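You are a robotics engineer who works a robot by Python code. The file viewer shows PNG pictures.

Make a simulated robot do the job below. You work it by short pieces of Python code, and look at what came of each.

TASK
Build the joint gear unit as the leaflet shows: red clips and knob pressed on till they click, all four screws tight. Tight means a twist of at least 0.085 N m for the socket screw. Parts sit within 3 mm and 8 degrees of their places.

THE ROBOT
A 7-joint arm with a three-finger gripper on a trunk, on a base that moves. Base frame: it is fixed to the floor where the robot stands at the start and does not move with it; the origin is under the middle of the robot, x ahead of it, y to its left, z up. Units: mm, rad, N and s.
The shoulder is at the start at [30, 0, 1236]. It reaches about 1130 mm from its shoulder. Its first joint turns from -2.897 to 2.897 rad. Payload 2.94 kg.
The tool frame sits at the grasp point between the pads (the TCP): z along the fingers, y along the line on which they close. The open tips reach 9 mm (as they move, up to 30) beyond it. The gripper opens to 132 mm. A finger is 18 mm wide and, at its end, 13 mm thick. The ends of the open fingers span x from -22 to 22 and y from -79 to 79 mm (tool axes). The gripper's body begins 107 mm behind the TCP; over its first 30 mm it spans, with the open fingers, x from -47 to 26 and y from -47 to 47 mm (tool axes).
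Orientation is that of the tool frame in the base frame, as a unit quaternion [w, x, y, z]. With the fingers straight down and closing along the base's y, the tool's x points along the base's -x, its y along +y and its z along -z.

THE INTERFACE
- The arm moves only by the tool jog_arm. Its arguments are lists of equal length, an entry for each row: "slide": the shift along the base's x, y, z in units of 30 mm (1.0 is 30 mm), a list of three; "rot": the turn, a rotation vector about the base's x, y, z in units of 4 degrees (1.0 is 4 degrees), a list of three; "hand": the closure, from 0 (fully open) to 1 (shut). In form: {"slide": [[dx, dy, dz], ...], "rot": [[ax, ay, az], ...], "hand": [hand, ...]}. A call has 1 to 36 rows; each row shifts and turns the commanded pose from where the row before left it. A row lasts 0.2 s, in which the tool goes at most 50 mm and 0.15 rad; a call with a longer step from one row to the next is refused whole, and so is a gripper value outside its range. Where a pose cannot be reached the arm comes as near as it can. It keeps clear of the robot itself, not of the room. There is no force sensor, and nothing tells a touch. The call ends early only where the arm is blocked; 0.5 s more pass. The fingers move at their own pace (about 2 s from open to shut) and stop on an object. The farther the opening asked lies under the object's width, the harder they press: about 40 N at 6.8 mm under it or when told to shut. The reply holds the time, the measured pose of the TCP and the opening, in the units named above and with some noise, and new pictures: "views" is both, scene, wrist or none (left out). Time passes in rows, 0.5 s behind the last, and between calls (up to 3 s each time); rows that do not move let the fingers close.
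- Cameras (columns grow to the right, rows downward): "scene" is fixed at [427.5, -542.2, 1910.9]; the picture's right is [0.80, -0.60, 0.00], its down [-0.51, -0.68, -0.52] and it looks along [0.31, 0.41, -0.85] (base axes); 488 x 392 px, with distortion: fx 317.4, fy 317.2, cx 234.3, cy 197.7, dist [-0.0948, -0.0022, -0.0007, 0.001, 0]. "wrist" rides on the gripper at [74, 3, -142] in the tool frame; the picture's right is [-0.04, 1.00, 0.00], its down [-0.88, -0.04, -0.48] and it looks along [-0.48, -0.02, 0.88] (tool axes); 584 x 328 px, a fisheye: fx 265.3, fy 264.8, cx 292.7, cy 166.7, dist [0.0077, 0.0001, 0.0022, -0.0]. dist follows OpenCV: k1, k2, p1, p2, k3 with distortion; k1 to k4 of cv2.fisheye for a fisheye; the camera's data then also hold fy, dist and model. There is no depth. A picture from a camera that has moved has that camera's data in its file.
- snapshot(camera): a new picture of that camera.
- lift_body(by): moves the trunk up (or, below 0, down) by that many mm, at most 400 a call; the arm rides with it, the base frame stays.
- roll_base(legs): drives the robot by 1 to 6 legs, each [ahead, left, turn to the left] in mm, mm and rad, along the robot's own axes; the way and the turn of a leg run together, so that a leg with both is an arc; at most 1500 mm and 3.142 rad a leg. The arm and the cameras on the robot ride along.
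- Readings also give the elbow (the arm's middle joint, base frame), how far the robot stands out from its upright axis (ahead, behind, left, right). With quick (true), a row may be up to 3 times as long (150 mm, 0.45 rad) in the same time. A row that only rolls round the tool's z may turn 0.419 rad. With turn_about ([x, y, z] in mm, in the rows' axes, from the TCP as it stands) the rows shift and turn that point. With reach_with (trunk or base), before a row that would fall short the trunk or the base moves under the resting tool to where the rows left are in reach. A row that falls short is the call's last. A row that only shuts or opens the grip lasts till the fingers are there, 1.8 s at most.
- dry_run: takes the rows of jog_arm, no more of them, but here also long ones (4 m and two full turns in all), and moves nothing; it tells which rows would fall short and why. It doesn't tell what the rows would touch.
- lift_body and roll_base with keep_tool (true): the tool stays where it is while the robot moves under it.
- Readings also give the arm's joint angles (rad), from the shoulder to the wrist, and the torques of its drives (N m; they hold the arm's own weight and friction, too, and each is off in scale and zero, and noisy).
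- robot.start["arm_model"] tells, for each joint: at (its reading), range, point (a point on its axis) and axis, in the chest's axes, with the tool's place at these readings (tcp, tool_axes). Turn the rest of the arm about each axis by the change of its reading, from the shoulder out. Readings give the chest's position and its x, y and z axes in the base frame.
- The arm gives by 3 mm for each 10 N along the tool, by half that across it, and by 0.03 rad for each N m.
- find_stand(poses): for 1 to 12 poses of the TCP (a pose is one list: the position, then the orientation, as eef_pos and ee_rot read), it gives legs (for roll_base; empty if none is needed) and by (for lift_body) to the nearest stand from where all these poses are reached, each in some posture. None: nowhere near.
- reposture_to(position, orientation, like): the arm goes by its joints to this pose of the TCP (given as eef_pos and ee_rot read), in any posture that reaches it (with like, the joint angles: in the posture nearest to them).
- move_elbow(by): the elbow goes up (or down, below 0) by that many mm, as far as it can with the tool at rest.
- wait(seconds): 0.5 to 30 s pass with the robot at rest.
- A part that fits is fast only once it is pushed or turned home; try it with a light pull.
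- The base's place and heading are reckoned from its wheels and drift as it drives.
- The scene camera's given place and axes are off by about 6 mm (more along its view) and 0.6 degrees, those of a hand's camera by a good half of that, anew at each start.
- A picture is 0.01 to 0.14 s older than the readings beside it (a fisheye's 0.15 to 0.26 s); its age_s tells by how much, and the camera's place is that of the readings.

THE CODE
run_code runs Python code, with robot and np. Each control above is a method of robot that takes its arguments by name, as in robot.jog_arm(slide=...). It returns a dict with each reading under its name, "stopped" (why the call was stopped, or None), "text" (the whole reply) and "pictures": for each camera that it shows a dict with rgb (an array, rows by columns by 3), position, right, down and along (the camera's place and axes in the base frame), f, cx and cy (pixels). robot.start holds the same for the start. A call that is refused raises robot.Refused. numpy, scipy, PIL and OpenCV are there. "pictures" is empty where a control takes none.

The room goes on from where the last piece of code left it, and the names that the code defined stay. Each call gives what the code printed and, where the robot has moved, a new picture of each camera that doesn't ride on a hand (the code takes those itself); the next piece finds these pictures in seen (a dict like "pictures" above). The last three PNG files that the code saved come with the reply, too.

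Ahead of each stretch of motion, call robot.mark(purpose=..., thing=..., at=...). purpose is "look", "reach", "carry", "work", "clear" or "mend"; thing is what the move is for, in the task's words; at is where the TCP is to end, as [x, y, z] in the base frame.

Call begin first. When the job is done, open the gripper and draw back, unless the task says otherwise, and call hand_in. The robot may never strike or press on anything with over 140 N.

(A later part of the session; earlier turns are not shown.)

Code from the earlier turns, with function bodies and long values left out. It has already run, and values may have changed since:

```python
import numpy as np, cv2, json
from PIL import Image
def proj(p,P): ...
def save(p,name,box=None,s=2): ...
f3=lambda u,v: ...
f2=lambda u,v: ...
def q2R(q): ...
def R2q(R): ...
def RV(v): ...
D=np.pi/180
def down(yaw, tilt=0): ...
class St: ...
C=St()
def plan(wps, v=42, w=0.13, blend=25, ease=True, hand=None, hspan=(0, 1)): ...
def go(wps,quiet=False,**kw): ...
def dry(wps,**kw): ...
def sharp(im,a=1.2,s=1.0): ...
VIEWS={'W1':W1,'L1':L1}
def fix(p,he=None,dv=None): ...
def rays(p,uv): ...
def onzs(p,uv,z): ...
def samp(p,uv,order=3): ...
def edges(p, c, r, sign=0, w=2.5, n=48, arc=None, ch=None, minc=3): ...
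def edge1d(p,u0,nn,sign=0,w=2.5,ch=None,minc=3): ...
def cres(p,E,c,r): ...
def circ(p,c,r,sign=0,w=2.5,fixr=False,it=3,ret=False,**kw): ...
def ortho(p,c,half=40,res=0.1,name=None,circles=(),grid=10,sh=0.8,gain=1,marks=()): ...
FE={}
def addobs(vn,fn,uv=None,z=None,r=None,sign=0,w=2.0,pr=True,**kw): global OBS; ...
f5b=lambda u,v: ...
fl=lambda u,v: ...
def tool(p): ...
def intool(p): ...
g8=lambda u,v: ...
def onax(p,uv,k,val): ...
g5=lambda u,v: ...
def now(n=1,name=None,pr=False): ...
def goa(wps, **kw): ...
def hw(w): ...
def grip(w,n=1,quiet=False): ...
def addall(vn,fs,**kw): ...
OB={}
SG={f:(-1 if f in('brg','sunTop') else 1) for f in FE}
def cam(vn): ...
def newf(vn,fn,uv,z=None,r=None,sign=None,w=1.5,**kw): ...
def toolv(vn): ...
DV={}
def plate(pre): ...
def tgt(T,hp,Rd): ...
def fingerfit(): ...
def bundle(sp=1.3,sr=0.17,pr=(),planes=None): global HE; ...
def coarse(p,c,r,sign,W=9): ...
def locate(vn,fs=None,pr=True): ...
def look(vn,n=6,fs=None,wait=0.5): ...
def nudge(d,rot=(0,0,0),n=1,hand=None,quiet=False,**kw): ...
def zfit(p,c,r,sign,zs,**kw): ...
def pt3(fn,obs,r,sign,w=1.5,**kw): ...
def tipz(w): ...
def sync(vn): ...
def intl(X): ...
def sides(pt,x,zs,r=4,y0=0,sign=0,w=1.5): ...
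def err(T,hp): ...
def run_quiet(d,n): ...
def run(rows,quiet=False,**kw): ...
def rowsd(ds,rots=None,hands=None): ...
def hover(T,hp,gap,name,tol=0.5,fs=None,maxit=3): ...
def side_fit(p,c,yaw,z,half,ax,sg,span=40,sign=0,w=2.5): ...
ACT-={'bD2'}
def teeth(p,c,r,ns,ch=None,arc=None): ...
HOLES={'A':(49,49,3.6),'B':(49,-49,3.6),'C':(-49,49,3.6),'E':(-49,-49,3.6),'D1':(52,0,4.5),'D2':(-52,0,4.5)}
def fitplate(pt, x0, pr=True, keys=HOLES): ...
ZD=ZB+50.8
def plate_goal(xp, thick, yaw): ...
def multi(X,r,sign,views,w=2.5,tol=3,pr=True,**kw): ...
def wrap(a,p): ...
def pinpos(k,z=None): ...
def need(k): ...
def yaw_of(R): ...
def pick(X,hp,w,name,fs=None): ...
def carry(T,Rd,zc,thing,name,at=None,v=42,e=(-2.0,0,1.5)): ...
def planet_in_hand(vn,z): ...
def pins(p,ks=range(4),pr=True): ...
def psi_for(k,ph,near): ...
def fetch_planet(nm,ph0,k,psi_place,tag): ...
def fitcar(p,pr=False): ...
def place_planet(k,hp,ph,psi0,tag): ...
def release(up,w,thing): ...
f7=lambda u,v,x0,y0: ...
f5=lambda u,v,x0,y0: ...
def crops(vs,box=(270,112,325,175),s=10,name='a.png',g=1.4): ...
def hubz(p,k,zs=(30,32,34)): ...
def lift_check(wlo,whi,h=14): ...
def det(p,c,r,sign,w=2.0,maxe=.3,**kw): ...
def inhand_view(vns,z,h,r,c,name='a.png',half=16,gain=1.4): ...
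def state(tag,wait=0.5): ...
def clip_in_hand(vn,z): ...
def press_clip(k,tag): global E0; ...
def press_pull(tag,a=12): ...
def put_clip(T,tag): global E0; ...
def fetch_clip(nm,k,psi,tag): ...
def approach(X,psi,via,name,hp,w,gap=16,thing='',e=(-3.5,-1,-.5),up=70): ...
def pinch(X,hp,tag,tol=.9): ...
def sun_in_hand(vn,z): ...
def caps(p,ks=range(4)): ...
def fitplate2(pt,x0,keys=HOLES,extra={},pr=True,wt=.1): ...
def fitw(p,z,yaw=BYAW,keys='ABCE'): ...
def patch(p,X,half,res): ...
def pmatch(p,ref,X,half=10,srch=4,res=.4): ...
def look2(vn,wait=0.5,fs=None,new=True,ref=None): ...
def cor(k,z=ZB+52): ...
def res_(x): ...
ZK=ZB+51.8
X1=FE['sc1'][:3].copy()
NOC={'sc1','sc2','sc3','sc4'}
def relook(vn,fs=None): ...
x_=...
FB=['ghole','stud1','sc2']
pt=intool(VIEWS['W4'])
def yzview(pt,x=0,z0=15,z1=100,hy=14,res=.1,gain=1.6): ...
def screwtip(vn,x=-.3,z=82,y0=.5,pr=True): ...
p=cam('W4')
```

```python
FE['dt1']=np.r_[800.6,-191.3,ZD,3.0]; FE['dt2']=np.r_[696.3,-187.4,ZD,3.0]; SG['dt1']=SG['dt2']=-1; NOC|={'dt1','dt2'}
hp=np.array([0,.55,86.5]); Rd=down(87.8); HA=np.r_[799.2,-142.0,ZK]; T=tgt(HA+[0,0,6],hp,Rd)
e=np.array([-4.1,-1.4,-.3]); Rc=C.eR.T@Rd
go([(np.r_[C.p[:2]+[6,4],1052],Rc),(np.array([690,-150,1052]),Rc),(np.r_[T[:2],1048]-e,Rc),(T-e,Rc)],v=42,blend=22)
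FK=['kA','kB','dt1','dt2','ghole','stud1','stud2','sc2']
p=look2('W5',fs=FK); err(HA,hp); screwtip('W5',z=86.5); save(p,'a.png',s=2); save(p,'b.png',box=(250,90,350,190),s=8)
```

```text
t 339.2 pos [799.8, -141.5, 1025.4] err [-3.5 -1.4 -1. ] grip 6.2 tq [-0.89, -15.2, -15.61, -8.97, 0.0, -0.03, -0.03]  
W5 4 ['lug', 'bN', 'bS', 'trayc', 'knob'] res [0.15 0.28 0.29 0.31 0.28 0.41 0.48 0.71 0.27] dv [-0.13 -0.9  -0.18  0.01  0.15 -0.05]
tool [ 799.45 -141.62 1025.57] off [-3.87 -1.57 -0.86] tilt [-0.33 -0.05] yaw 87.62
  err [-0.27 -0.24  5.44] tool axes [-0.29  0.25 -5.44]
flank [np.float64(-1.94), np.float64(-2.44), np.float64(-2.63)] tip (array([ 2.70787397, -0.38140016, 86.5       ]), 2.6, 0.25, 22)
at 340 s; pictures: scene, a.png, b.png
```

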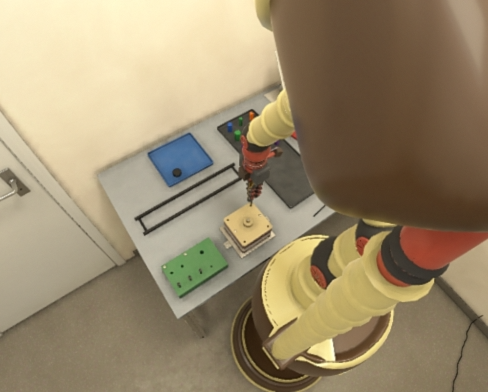

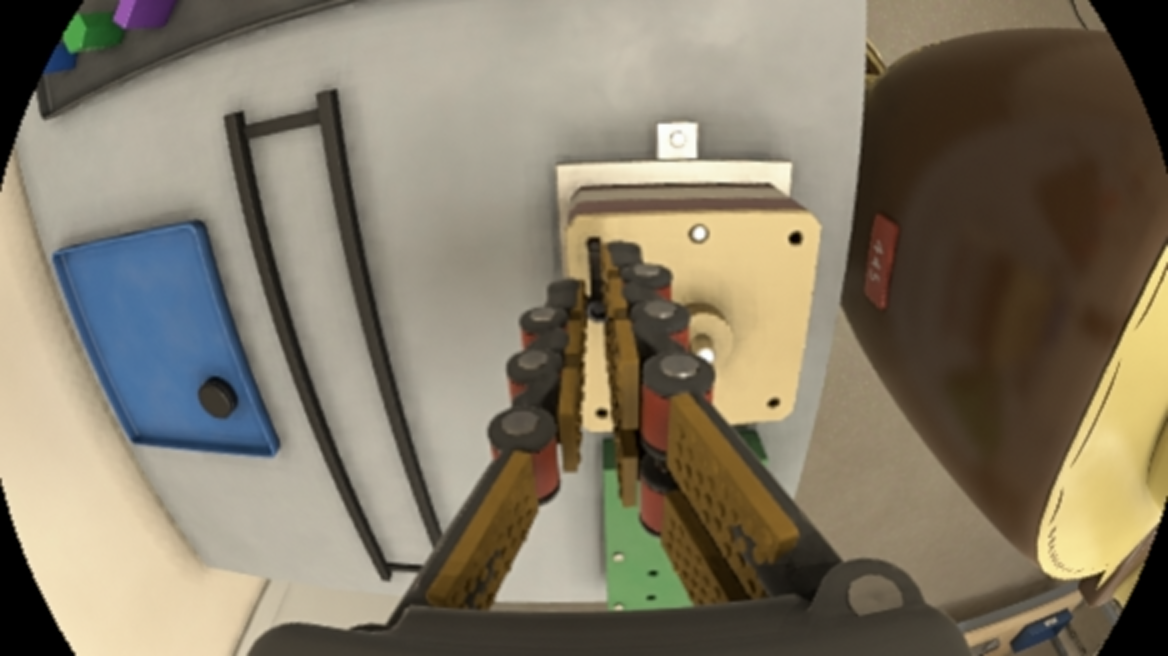

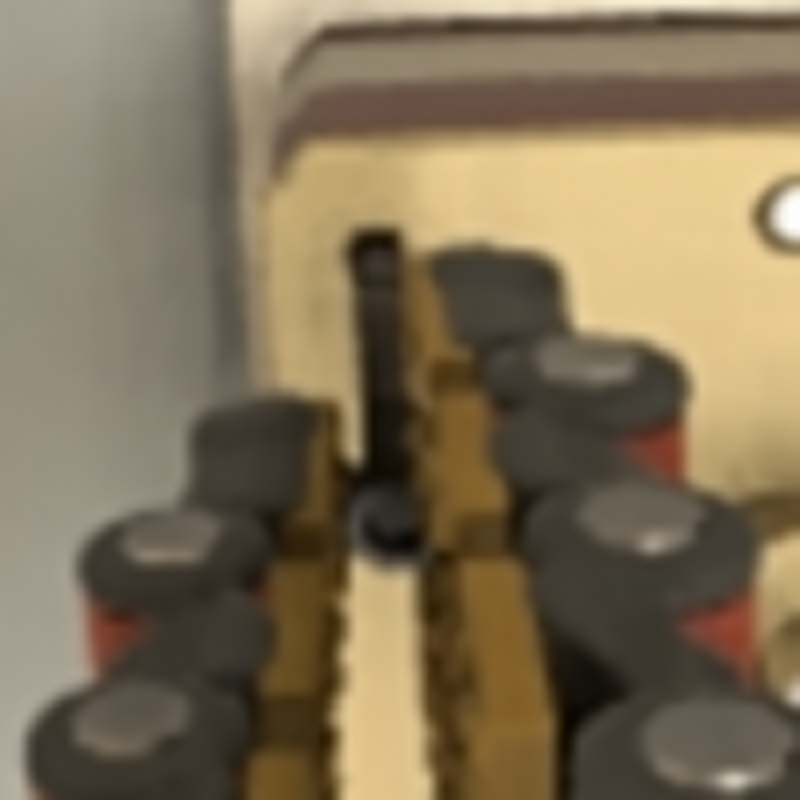

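```python
E0=C.e[2]
run(rowsd([[0.2,.5,-3],[0,0,-4],[0,0,-4]]))
p=look2('W6',fs=['kB','dt1','ghole','stud1','stud2']); err(HA,hp); print('force',(C.e[2]-E0)/.3); save(p,'b.png',box=(250,90,350,190),s=8)
```

```text
t 340.6 pos [800.2, -140.5, 1016.6] err [-3.3 -0.9  1.2] grip 6.2 tq [-1.03, -14.85, -15.62, -9.18, -0.03, 0.04, -0.03]  
W6 3 ['lug', 'bN', 'bS', 'trayc', 'knob'] res [0.32 0.17 0.21 0.24 0.3  0.45 0.64 0.21] dv [ 2.17 -0.69 -2.   -0.06  0.31  0.08]
tool [ 799.75 -141.32 1015.26] off [-3.77 -1.77 -0.17] tilt [-0.5  -0.12] yaw 87.63
  err [-0.22 -0.05 -4.86] tool axes [-0.17  0.05  4.86]
force 2.3149798352911453
at 341 s; pictures: scene, b.png
```

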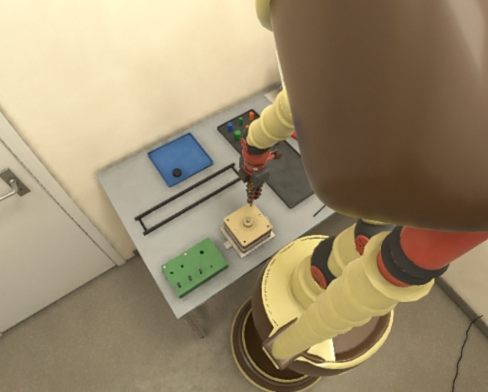

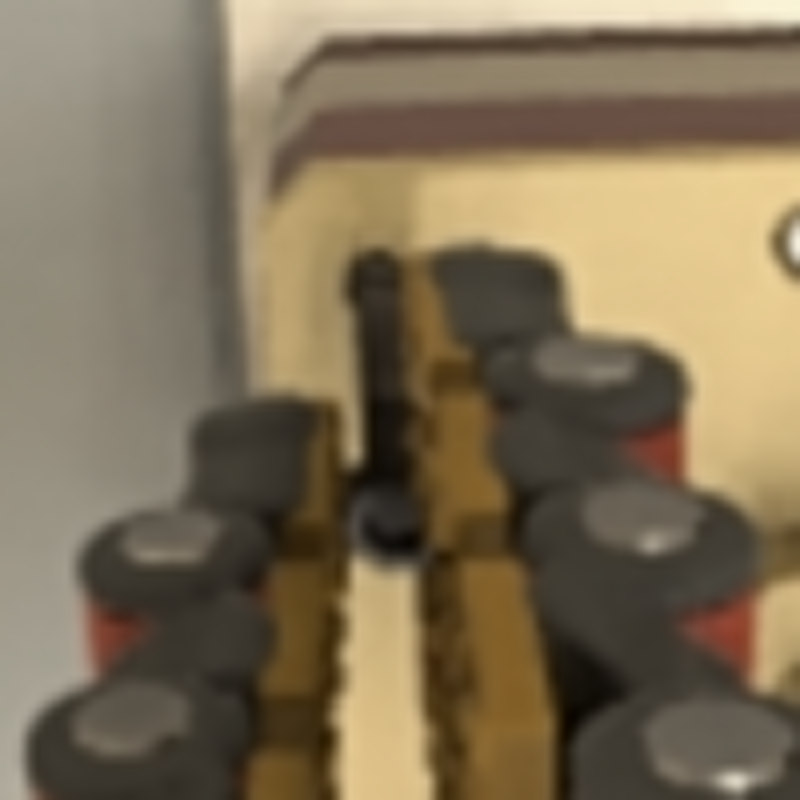

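```python
robot.mark(purpose='carry',thing='socket screw',at=list(cor('A',ZK+35)))
run(rowsd([[0,0,-6],[0,0,-10],[0,0,-12],[0,0,-10],[0,0,-5]]))
p=look2('W7',fs=['kB','dt1','ghole','stud1','stud2']); err(HA,hp); print('force',(C.e[2]-E0)/.3); save(p,'b.png',box=(250,90,350,190),s=8); save(p,'a.png',s=2)
```

```text
t 342.4 pos [801.0, -141.0, 972.4] err [-2.5 -1.4 -0. ] grip 6.2 tq [-0.76, -17.3, -15.53, -7.61, 0.0, -0.04, 0.0]  
W7 3 ['lug', 'bN', 'bS', 'trayc', 'knob'] res [0.31 0.33 0.33 0.48 0.44 0.74 0.68 0.39] dv [ 1.95 -0.86 -0.8  -0.1   0.52  0.07]
tool [ 799.42 -141.19  972.75] off [-4.11 -1.64  0.32] tilt [-0.62 -0.15] yaw 87.65
  err [ -0.74   0.03 -47.37] tool axes [-0.24 -0.15 47.37]
force 3.9498660588511334
at 343 s; pictures: scene, b.png, a.png
```

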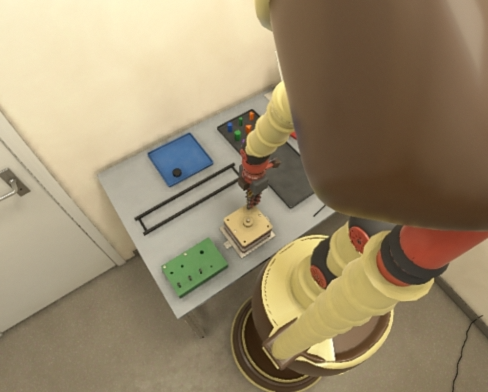

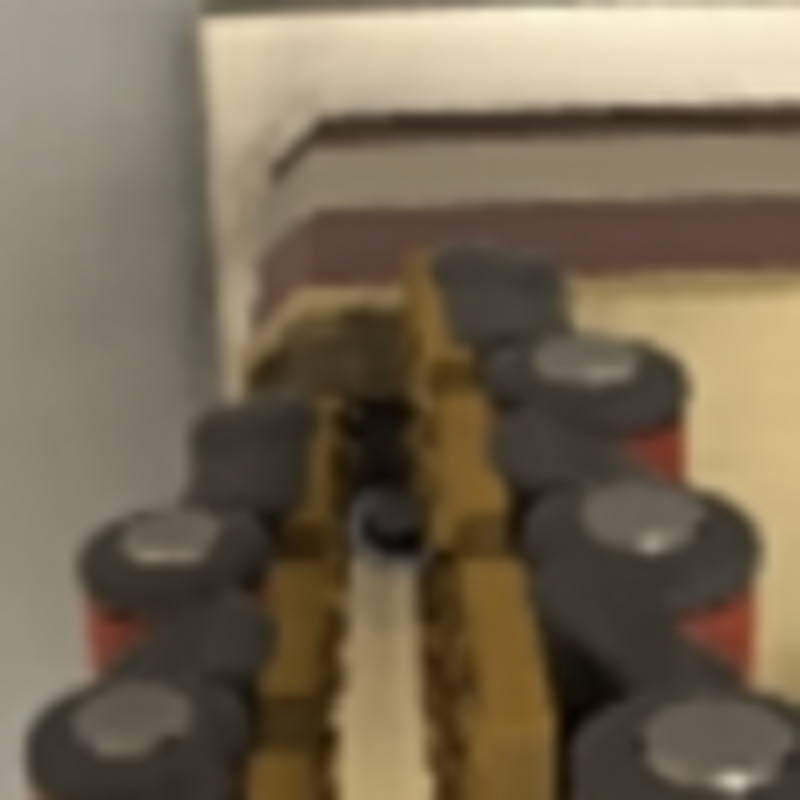

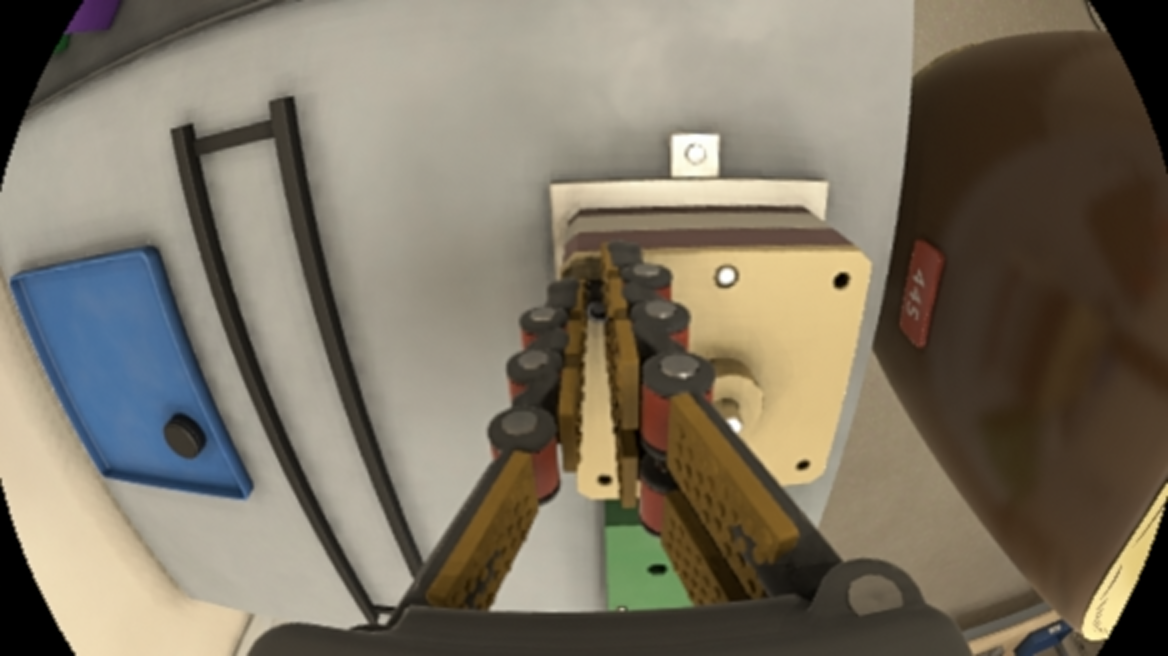

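```python
for vn in ['W5','W6','W7']:
    p_=fix(VIEWS[vn]); x_=fitplate2(p_,np.r_[748.5,-189.3,ZK,0,0,-2.1],keys='BCE',wt=2); print(tool(VIEWS[vn])[0].round(2), (tool(VIEWS[vn])[1][:2,2]/D).round(2))
    print('  dt1',circ(p_,FE['dt1'][:3],3,-1,w=1.5))
KC=np.array([748.5,-189.3]); KY=-2.1
def cor(k,z=None):
    a,b,_=HOLES[k]; return np.r_[KC,ZK if z is None else z]+RV([0,0,KY*D])@[a,b,0]
for k in 'ABCE': FE['k'+k]=np.r_[cor(k),3.6]; SG['k'+k]=1; ACT.add('k'+k)
FE['dt1'][:2]=cor('D1')[:2]; FE['dt2'][:2]=cor('D2')[:2]
FK=['kB','kC','kE','dt1','dt2']
p=relook('W7',FK); HA=cor('A'); print(HA); err(HA,hp)
```

```text
plate [ 749.33 -188.39  933.27   -0.01   -0.01   -1.7 ] 3 0.16 {'B': (np.float64(3.4), 0.18, 48), 'C': (np.float64(3.0), 0.14, 48), 'E': (np.float64(3.15), 0.22, 48)}
[ 799.94 -140.8  1025.54] [-0.19 -0.05]
  dt1 (array([ 801.10584789, -190.40542942,  932.62562052]), np.float64(3.0040762831146735), 0.14, 48)
plate [ 747.71 -188.02  934.94   -0.     -0.     -2.03] 3 0.04 {'B': (np.float64(3.41), 0.12, 48), 'C': (np.float64(3.23), 0.12, 48), 'E': (np.float64(3.24), 0.15, 48)}
[ 798.35 -140.38 1016.84] [-0.19 -0.06]
  dt1 (array([ 798.89608338, -190.53378099,  932.62562052]), np.float64(3.005772050200885), 0.11, 48)
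plate [ 748.44 -187.65  933.57    0.     -0.     -1.99] 3 0.02 {'B': (np.float64(3.46), 0.15, 48), 'C': (np.float64(3.16), 0.12, 48), 'E': (np.float64(3.17), 0.12, 48)}
[ 798.74 -139.98  972.83] [-0.1  -0.05]
  dt1 (array([ 799.94389732, -190.02370661,  932.62562052]), np.float64(3.1520215022415132), 0.16, 48)
W7 located by 4 med 0.15 max 0.58 dv [-0.01 -0.46  0.28 -0.24 -0.07  0.07]
tool [ 798.9  -141.14  973.  ] off [-4.62 -1.59  0.58] tilt [-0.04 -0.3 ] yaw 87.64
[ 799.26263302 -142.12845043  933.62562052]
  err [ -0.45  -0.01 -47.12] tool axes [-0.42 -0.22 47.12]
at 343 s; pictures: none, as the robot has not moved
```

```python
def headin(vn,z=22.9):
    pt=intool(VIEWS[vn]); return circ(pt,[-.7,1.3,z],5,1,w=2,fixr=True,arc=[(120,270)])[0].round(2)
print([headin(v) for v in('W5','W6','W7')]); E0=C.e[2]
run(rowsd([[.2,0,-3.5],[0,0,-2.7]]))
p=look('W8',fs=FK); err(HA,hp); print('force',(C.e[2]-E0)/.3,headin('W8')); save(p,'b.png',box=(250,90,350,190),s=8)
```

```text
[array([ 0.07, -0.43, 22.9 ]), array([ 0.04, -0.49, 22.9 ]), array([ 0.7 ,  2.38, 22.9 ])]
t 343.7 pos [798.2, -141.2, 966.2] err [-5.5 -1.6 -0. ] grip 6.2 tq [-1.05, -16.07, -15.03, -8.02, -0.07, -0.01, 0.02]  
W8 located by 4 med 0.17 max 0.5 dv [ 1.24 -0.21  0.34 -0.31 -0.    0.04]
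tool [ 799.32 -141.17  966.5 ] off [-4.4  -1.62  0.28] tilt [-0.13 -0.26] yaw 87.62
  err [ -0.16   0.03 -53.62] tool axes [-0.05 -0.26 53.62]
force -1.003920224460823 [ 0.7   2.44 22.9 ]
at 344 s; pictures: scene, b.png
```

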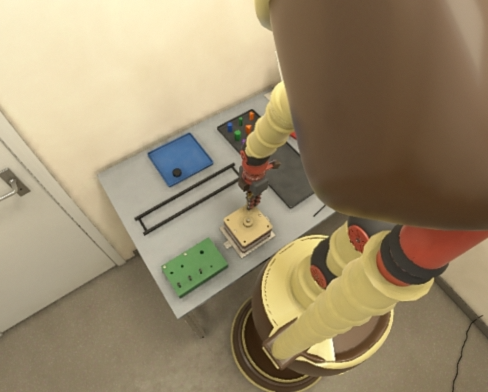

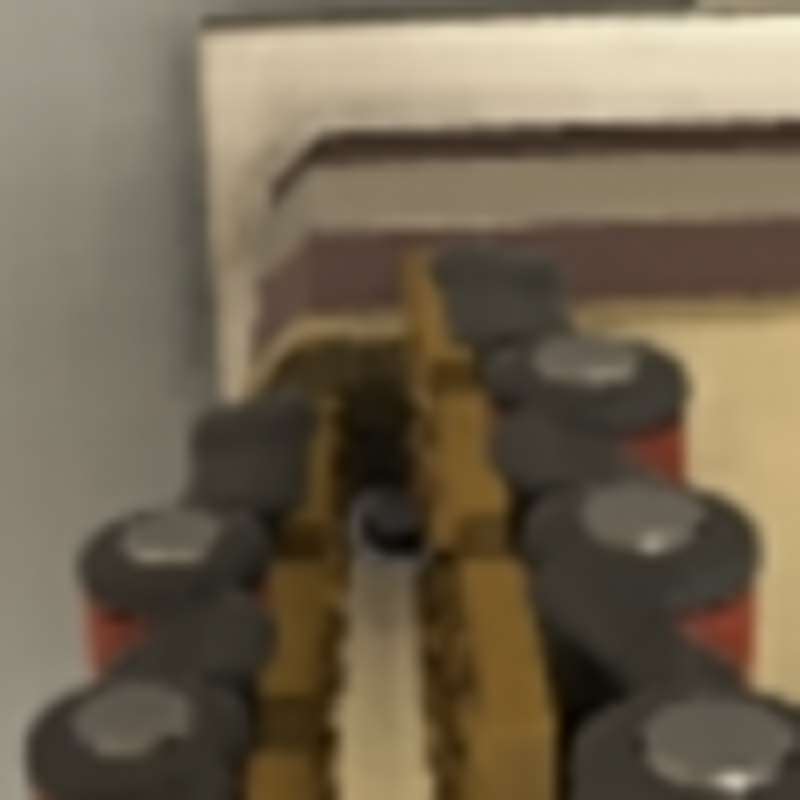

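```python
robot.mark(purpose='work',thing='socket screw',at=list(cor('A',ZK+32.5)))
grip(17)
p=look('W9',fs=FK,wait=0)
def headz(vn,k,z0,pr=True):
    p_=cam(vn); X=cor(k); o=[]
    for r,kw in((2.95,{}),):
        c,r2,e,n=circ(p_,np.r_[X[:2],ZK+z0],r,1,w=2.5,**kw)
        d=c-p_['position']; h=d[:2]/np.linalg.norm(d[:2]); s=(X[:2]-p_['position'][:2])@h/(d[:2]@h); Y=p_['position']+s*d
        if pr: print('head top above cover',round(Y[2]-ZK,2),'side',np.cross(h,Y[:2]-X[:2]).round(2),'r',round(r2,2),e,n)
    return Y[2]-ZK
headz('W9','A',9)
save(p,'b.png',box=(250,100,350,200),s=8)
ortho(p,np.r_[HA[:2],ZK+9],half=14,res=.04,name='a.png',gain=1.8,circles=[(*HA[:2],5)],grid=5)
```

```text
t 345.0 pos [800.9, -140.6, 964.8] err [-2.8 -1.  -1.4] grip 16.8 tq [-0.28, -17.02, -15.54, -6.87, 0.01, 0.05, 0.05]  
W9 located by 4 med 0.16 max 0.7 dv [ 0.98  0.13 -2.04 -0.26  0.04 -0.15]
tool [ 799.79 -140.87  965.95] off [-3.93 -1.32 -0.27] tilt [-0.24 -0.32] yaw 87.47
head top above cover 7.78 side -0.03 r 4.02 0.51 34
at 345 s; pictures: scene, b.png, a.png
```

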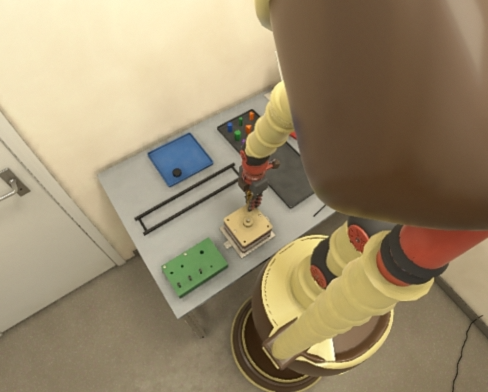

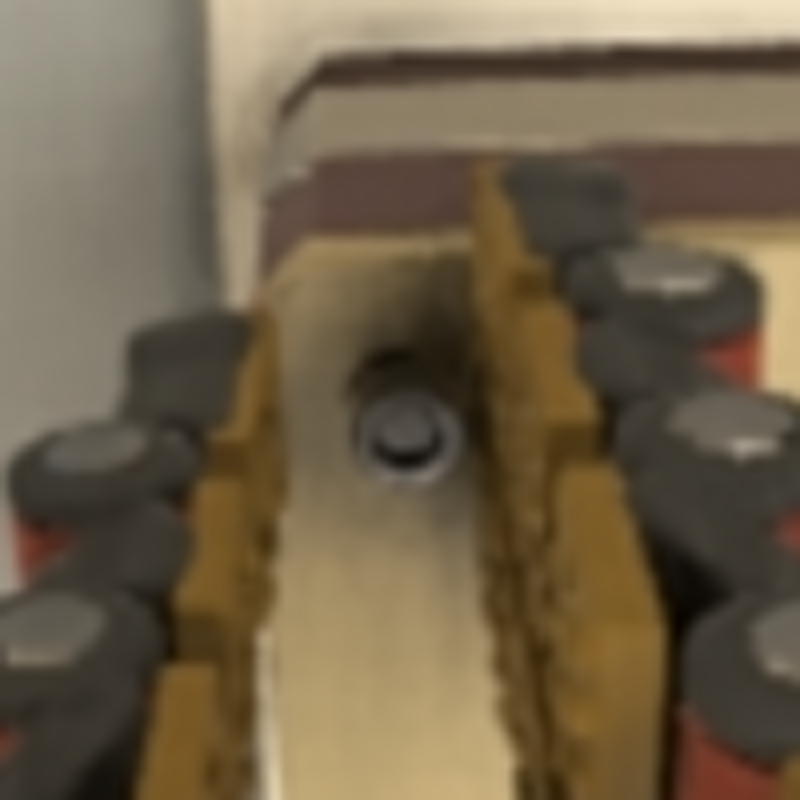

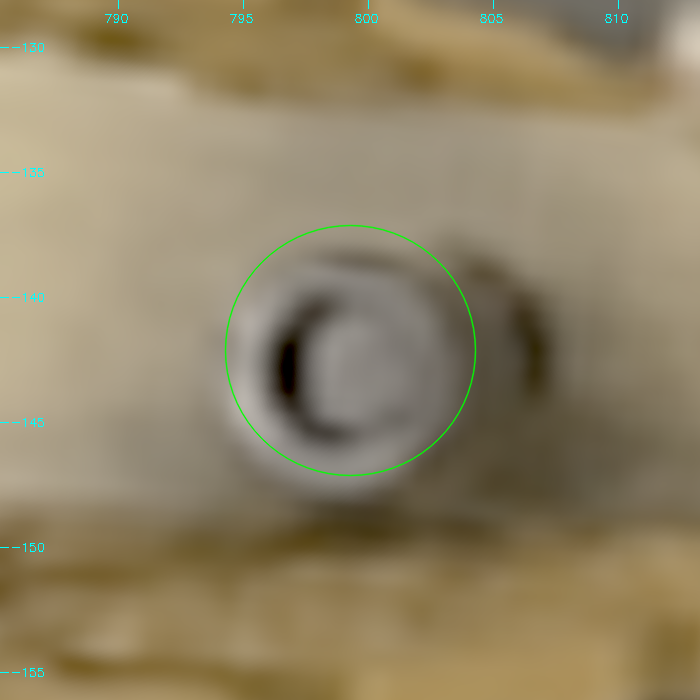

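```python
def rollrows(deg,step=22,hand=None):
    n=int(np.ceil(abs(deg)/step+.8)); w=np.ones(n)
    if n>2: w[0]=.6; w[-1]=.6
    w=w/w.sum()*deg; z=C.R[:,2]
    return dict(slide=[[0,0,0]]*n,rot=[(z*a/4).tolist() for a in w],hand=[C.h if hand is None else hand]*n)
def cat(*rs): return {k:sum([r[k] for r in rs],[]) for k in rs[0]}
def griprow(w): return dict(slide=[[0,0,0]],rot=[[0,0,0]],hand=[hw(w)])
def room(): return np.array(C.last["joints allow a turn about the tool's z of"])/D
nudge([-.5,-.9,1.5],quiet=True); grip(2.5); nudge([0,0,-.9],quiet=True)
print(room())
r=run(rollrows(245,step=18)); print(room(), r['joint angles'])
p=look('X0',fs=FK,wait=0); save(p,'a.png',s=2); save(p,'b.png',box=(250,100,350,200),s=8)
```

```text
t 346.7 pos [800.0, -140.9, 967.4] err [-3.2 -0.4 -0.3] grip 7.8 tq [-0.53, -16.87, -15.33, -6.94, 0.08, 0.29, -0.04]  
[269.97771307 -70.01544256]
t 350.7 pos [797.7, -142.2, 966.8] err [-5.5 -1.7 -0. ] grip 4.8 tq [0.92, -16.18, -15.76, -8.31, -0.59, -0.46, 0.02]  
[  19.99622705 -319.99692858] [0.133, -0.047, 0.771, 2.026, 0.037, 0.4, 2.573]
X0 located by 3 med 0.08 max 0.72 dv [ 0.14  0.52 -1.78  0.01 -0.05  0.07]
tool [ 798.31 -143.46  966.3 ] off [-4.92 -3.01 -0.52] tilt [-0.83 -0.43] yaw -157.63
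at 351 s; pictures: scene, a.png, b.png
```

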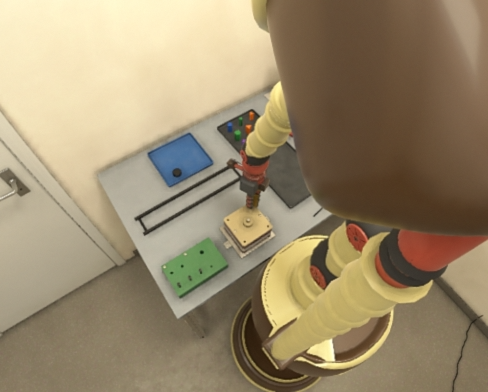

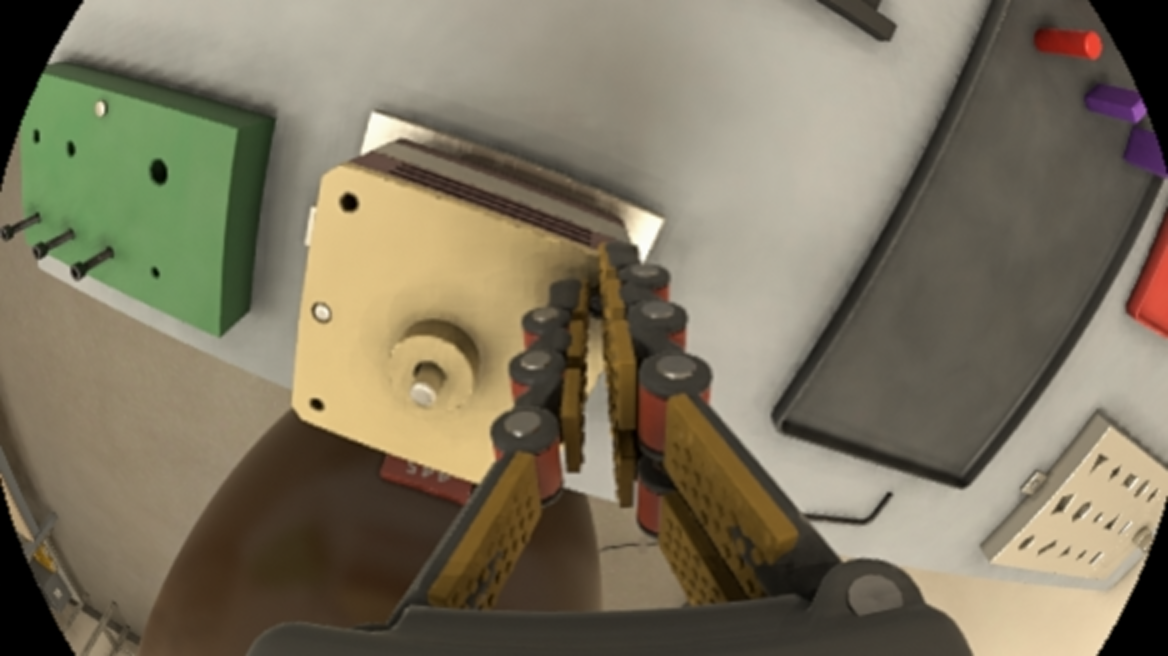

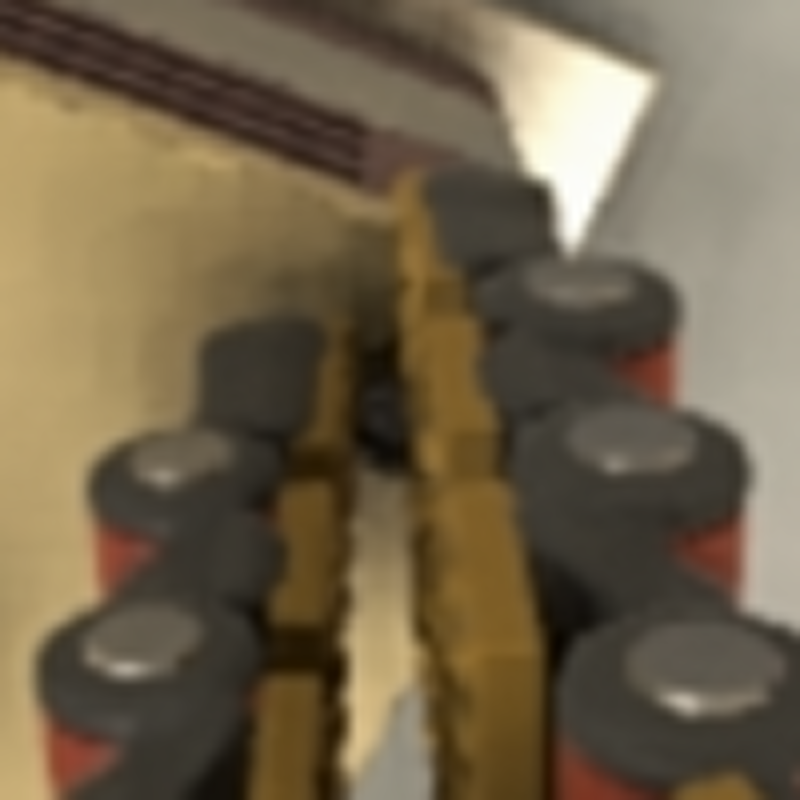

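```python
r=run(griprow(17))
p=look('X1',fs=FK,wait=0); ims=[ortho(p,np.r_[HA[:2],ZK+9],half=14,res=.05,gain=1.8,circles=[(*HA[:2],5)],grid=5)]
r=run(rollrows(-312,step=23)); print(room(), r['joint angles'])
p=look('X2',fs=FK,wait=0); save(p,'a.png',s=2); ims.append(ortho(p,np.r_[HA[:2],ZK+9],half=14,res=.05,gain=1.8,circles=[(*HA[:2],5)],grid=5))
Image.fromarray(np.hstack(ims)).save('b.png')
```

```text
t 351.7 pos [799.6, -141.7, 965.8] err [-3.6 -1.2 -1. ] grip 16.6 tq [-1.17, -17.4, -15.4, -7.43, -0.03, -0.05, -0.07]  
X1 located by 3 med 0.11 max 0.78 dv [ 1.32 -0.42 -1.08 -0.15 -0.07 -0.17]
tool [ 799.96 -142.87  966.57] off [-3.26 -2.42 -0.25] tilt [-0.64 -0.49] yaw -157.86
t 355.1 pos [800.1, -140.0, 967.3] err [-3.1  0.5  0.5] grip 16.6 tq [-0.06, -16.31, -15.86, -7.29, 0.08, 0.13, -0.03]  
[330.02369   0.     ] [0.131, -0.058, 0.789, 2.012, 0.023, 0.403, -2.864]
X2 located by 1 med 0.01 max 0.01 dv [-0.26  4.01 -0.86  0.09 -0.01 -0.06]
tool [ 798.57 -136.6   965.45] off [-4.65  3.85 -1.38] tilt [-0.48 -0.19] yaw 154.58
at 355 s; pictures: scene, a.png, b.png
```

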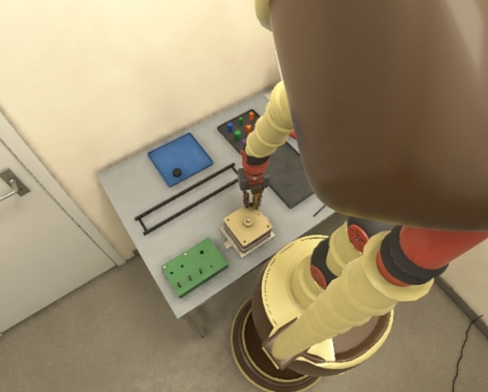

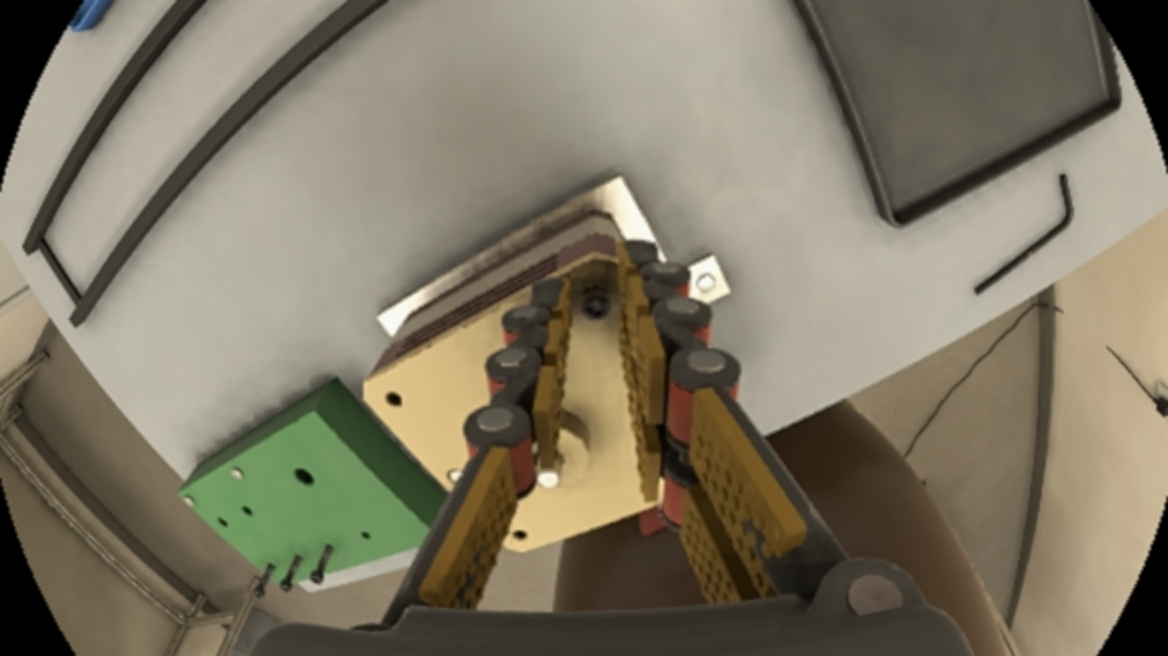

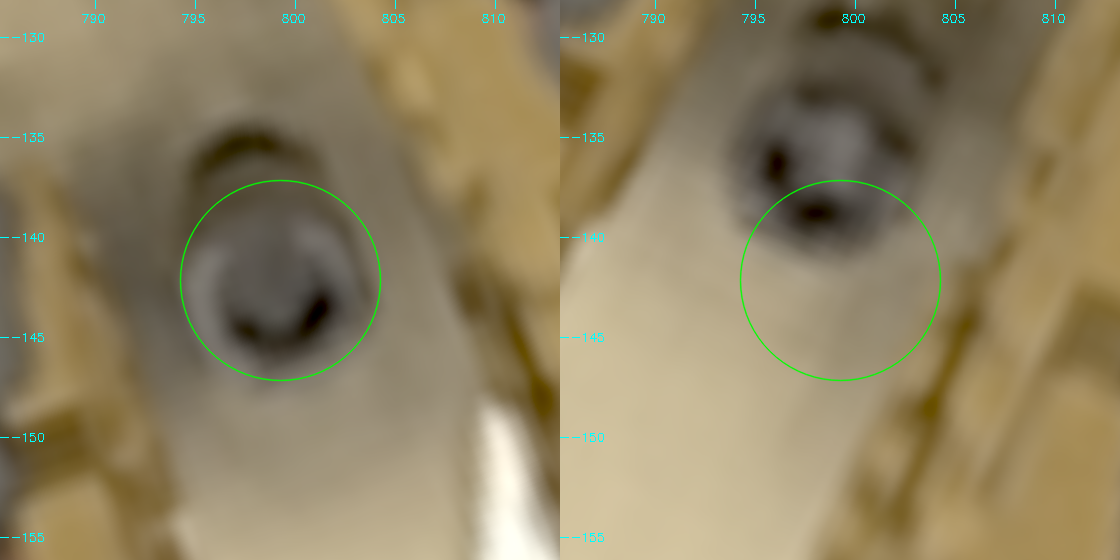

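```python
def visible(p,f):
    X=FE[f][:3]; r=FE[f][3]+(3.5 if f[:2]=='dt' else 2.8); a=np.linspace(0,2*np.pi,16,endpoint=False)
    uv=proj(p,X+r*np.stack([np.cos(a),np.sin(a),0*a],1))
    if uv.min()<2 or uv[:,0].max()>581 or uv[:,1].max()>300: return False
    c=samp(p,uv)
    if f[0] in 'kd': ok=(c[:,0]>130)&(c[:,2]>.5*c[:,0])&(c[:,0]>1.15*c[:,2])
    else: ok=(c[:,1]>1.15*c[:,0])&(c[:,1]>1.15*c[:,2])
    return ok.mean()>.6
p5=cam('W4')
FE['gh1']=np.r_[566.9,-227.5,895,3.05]; SG['gh1']=1
LM=['kB','kC','kE','dt1','dt2','ghole','stud1','stud2','gh1']
def look3(vn,wait=0,new=True):
    if new:
        if wait: robot.wait(seconds=wait)
        now(5,vn)
    DV[vn]=np.zeros(6); fs=[f for f in LM if visible(cam(vn),f)]
    p=relook(vn,fs); return p
for vn in ['W9','X1','X2']:
    p=look3(vn,new=False); print([f for (v,f) in OB if v==vn])
ims=[ortho(cam(v),np.r_[HA[:2],ZK+8],half=12,res=.06,gain=1.8,circles=[(*HA[:2],5)],grid=5) for v in ['W9','X1','X2']]
Image.fromarray(np.hstack(ims)).save('b.png')
```

```text
W9 located by 5 med 0.14 max 0.83 dv [ 2.38  0.05 -4.12 -0.25  0.62 -0.15]
tool [ 799.77 -140.92  964.69] off [-3.45 -0.47 -2.13] tilt [-0.82 -0.31] yaw 87.47
['kC', 'kE', 'dt1', 'ghole']
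X1 located by 6 med 0.5 max 0.85 dv [ 2.16 -0.19 -1.44 -0.23  0.17 -0.22]
tool [ 800.14 -142.88  966.21] off [-3.08 -2.43 -0.62] tilt [-0.88 -0.57] yaw -157.91
['kC', 'kE', 'stud1']
X2 located by 3 med 0.08 max 0.11 dv [ 7.36 -3.85  0.68  0.06  0.37 -3.81]
tool [ 800.63 -142.    967.27] off [-2.59 -1.55  0.45] tilt [-0.87 -0.17] yaw 150.84
['kC', 'ghole', 'gh1']
at 355 s; pictures: b.png
```

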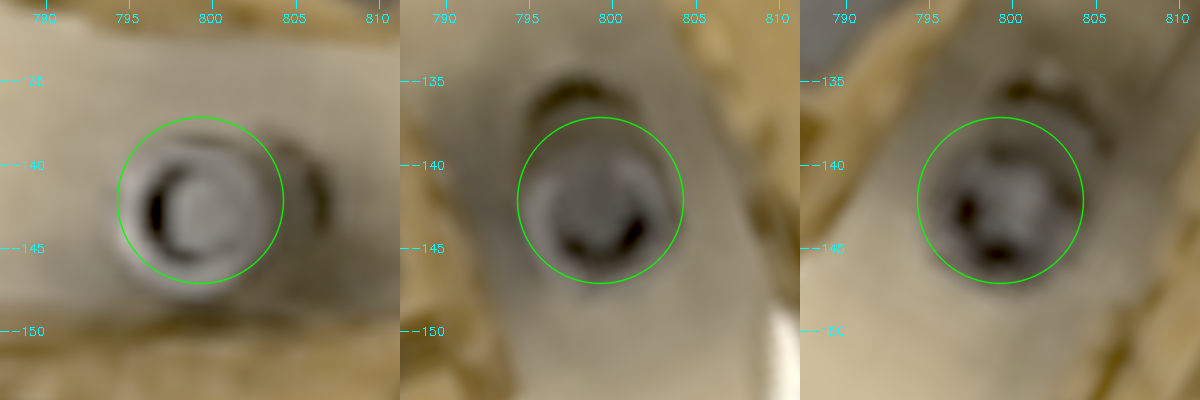

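```python
LM=['kB','kC','kE','dt1','dt2','ghole','gh1']
p=look3('X2'); print([f for (v,f) in OB if v=='X2'])
def headtool(vn,z=24,name=None):
    pt=intool(VIEWS[vn]); return ortho(pt,[0,0,z],half=12,res=.06,gain=1.8,circles=[(0,0,5)],grid=5,name=name)
ims=[ortho(cam(v),np.r_[HA[:2],ZK+8],half=12,res=.06,gain=1.8,circles=[(*HA[:2],5)],grid=5) for v in ['W9','X1','X2']]
Image.fromarray(np.vstack([np.hstack(ims),np.hstack([headtool(v) for v in ['W9','X1','X2']])])).save('b.png')
```

```text
X2 located by 3 med 0.08 max 0.11 dv [ 7.34 -3.86  0.76  0.07  0.35 -3.81]
tool [ 800.65 -142.    967.34] off [-2.57 -1.55  0.52] tilt [-0.85 -0.17] yaw 150.84
['kC', 'ghole', 'gh1']
at 355 s; pictures: b.png
```

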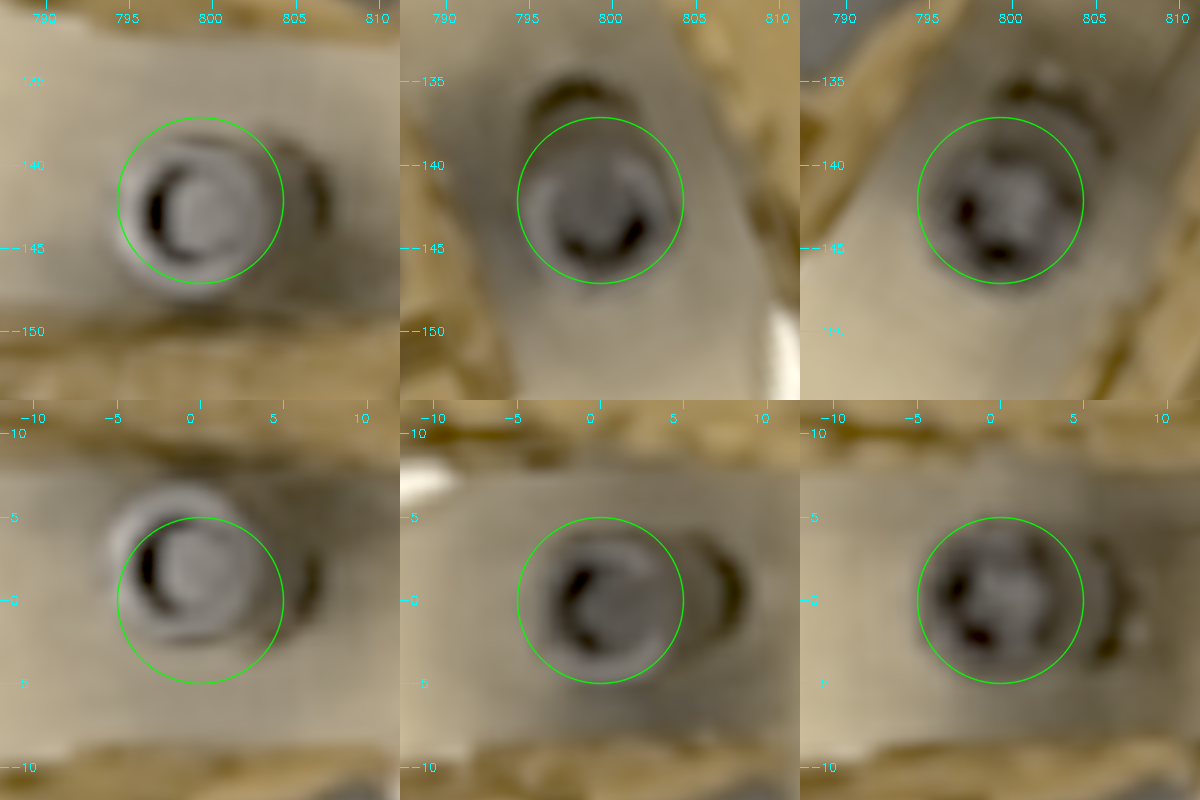

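```python
def stroke(deg,w=3,step=23,tag=None,opn=15):
    r0=run(griprow(w),quiet=True)
    r=run(rollrows(deg,step=step),quiet=True)
    print('stroke',deg,'t',r['clock'],'grip',r0['grip_width'],'->',r['grip_width'],'tq',r['joint torques'],'z',r['eef_pos'][2],'room',room().round(0))
    return r
r=stroke(318)
run(griprow(15)); p=look3('X3')
ims=[ortho(cam(v),np.r_[HA[:2],ZK+8],half=12,res=.06,gain=1.8,circles=[(*HA[:2],5)],grid=5) for v in ['X1','X3']]
Image.fromarray(np.vstack([np.hstack(ims),np.hstack([headtool(v) for v in ['X1','X3']])])).save('b.png')
```

```text
stroke 318 t 359.7 grip 5.6 -> 5.3 tq [1.95, -16.87, -14.9, -7.21, -0.4, -0.48, -0.07] z 967.2 room [  10. -320.]
t 360.7 pos [799.8, -142.3, 966.2] err [-3.4 -1.8 -0.6] grip 14.4 tq [-0.81, -17.4, -14.79, -7.01, -0.08, -0.07, -0.04]  
X3 located by 5 med 0.19 max 0.59 dv [ 2.09  0.64 -1.84  0.    0.68 -0.16]
tool [ 800.66 -142.31  965.06] off [-2.56 -1.86 -1.77] tilt [-1.25 -0.24] yaw -163.47
at 361 s; pictures: scene, b.png
```

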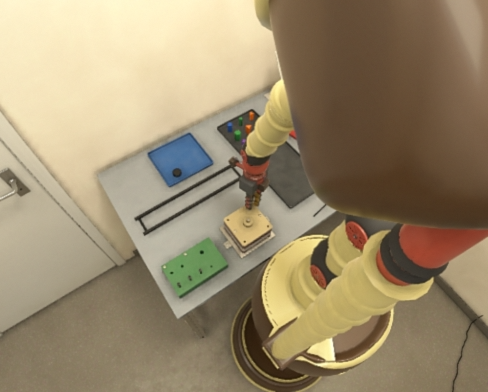

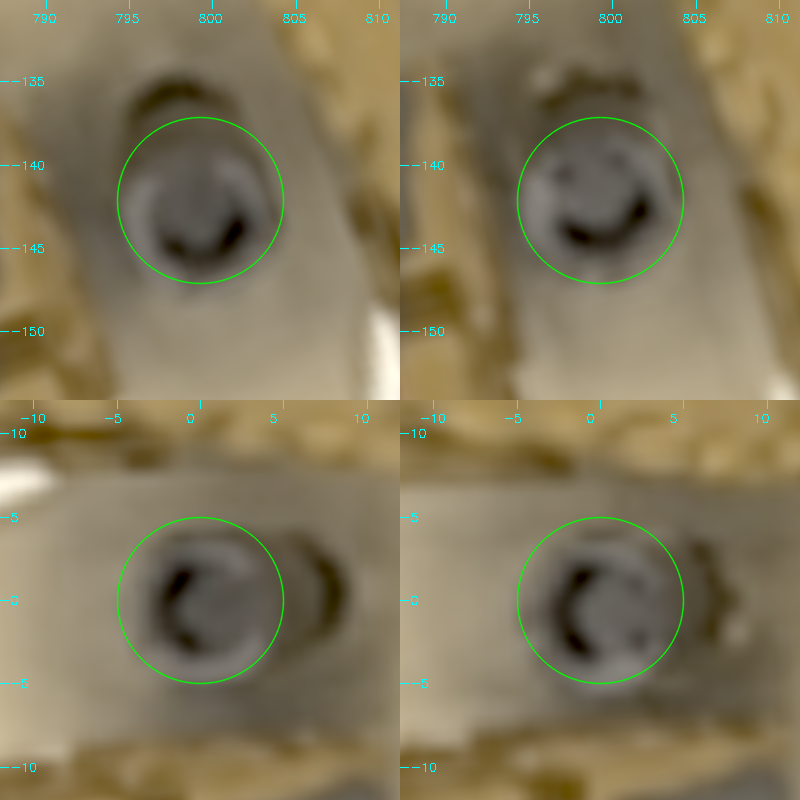

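```python
def back(deg=318): return run(rollrows(-deg,step=23),quiet=True)
for i in range(2):
    back(); r=stroke(318)
    if abs(r['joint torques'][6])>.13: break
    run(griprow(15),quiet=True); p=look3('X%d'%(4+i))
vs=[v for v in ['X1','X3','X4','X5'] if v in VIEWS]
Image.fromarray(np.hstack([headtool(v) for v in vs])).save('b.png')
```

```text
stroke 318 t 368.7 grip 8.0 -> 5.1 tq [1.6, -18.39, -17.29, -9.05, -0.47, -0.9, -0.06] z 965.3 room [  10. -320.]
X4 located by 5 med 0.19 max 0.71 dv [ 2.89  0.55 -2.18 -0.02  0.52 -0.13]
tool [ 801.35 -141.44  965.9 ] off [-1.87 -0.99 -0.93] tilt [-0.87 -0.21] yaw -163.5
stroke 318 t 378.0 grip 5.7 -> 5.1 tq [1.08, -17.56, -16.46, -8.89, -0.54, -0.54, -0.03] z 967.6 room [  10. -320.]
X5 located by 5 med 0.22 max 0.61 dv [ 3.02  0.3  -1.77  0.04  0.48 -0.17]
tool [ 800.9  -142.18  965.7 ] off [-2.32 -1.73 -1.13] tilt [-1.22  0.04] yaw -163.52
at 379 s; pictures: scene, b.png
```

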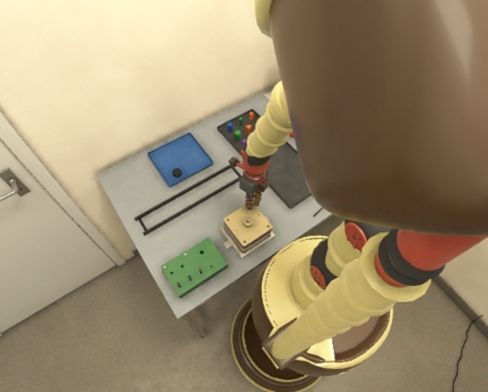

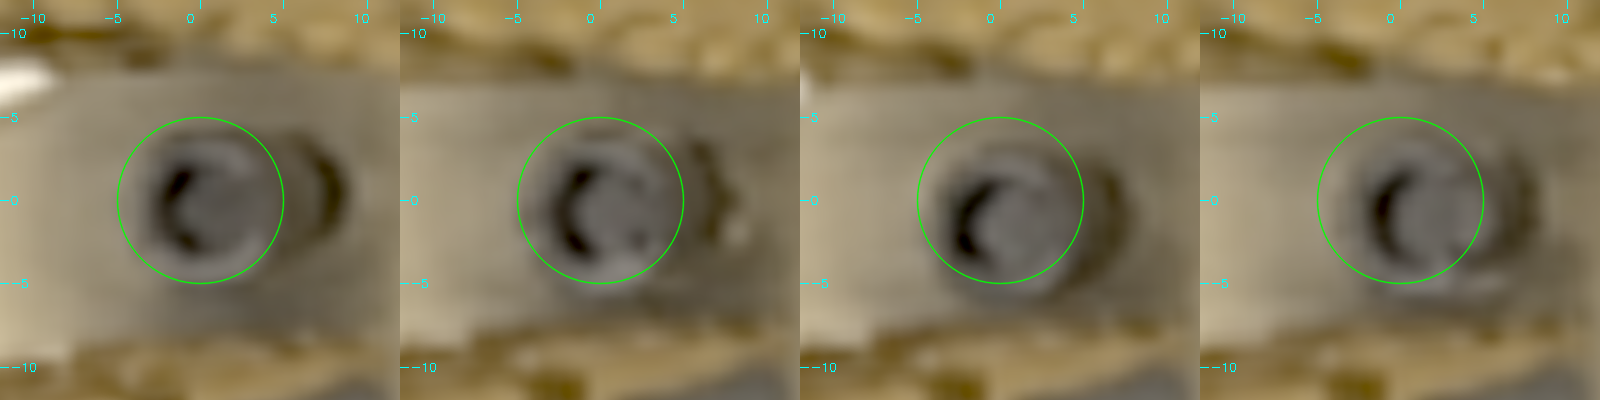

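```python
def tq(n=3):
    a=np.array([robot.wait(seconds=.5)['joint torques'] for i in range(n)]); print('   j7',a[:,6],'mean',a.mean(0).round(2)); return a[:,6].mean()
back(); r=stroke(318); tq(3)
p=look3('X6g'); save(p,'a.png',box=(250,100,350,200),s=8)
```

```text
stroke 318 t 386.9 grip 5.8 -> 4.8 tq [2.02, -18.48, -17.34, -9.97, -0.53, -1.11, 0.09] z 965.6 room [  10. -320.]
   j7 [-0.04  0.03 -0.04] mean [  2.45 -18.25 -17.08  -9.86  -0.62  -1.05  -0.02]
X6g located by 5 med 0.11 max 0.19 dv [ 2.28 -0.2  -4.44 -0.18  0.9   0.16]
tool [ 798.52 -142.87  962.23] off [-4.7  -2.42 -4.59] tilt [-2.04 -0.68] yaw -163.63
at 388 s; pictures: scene, a.png
```

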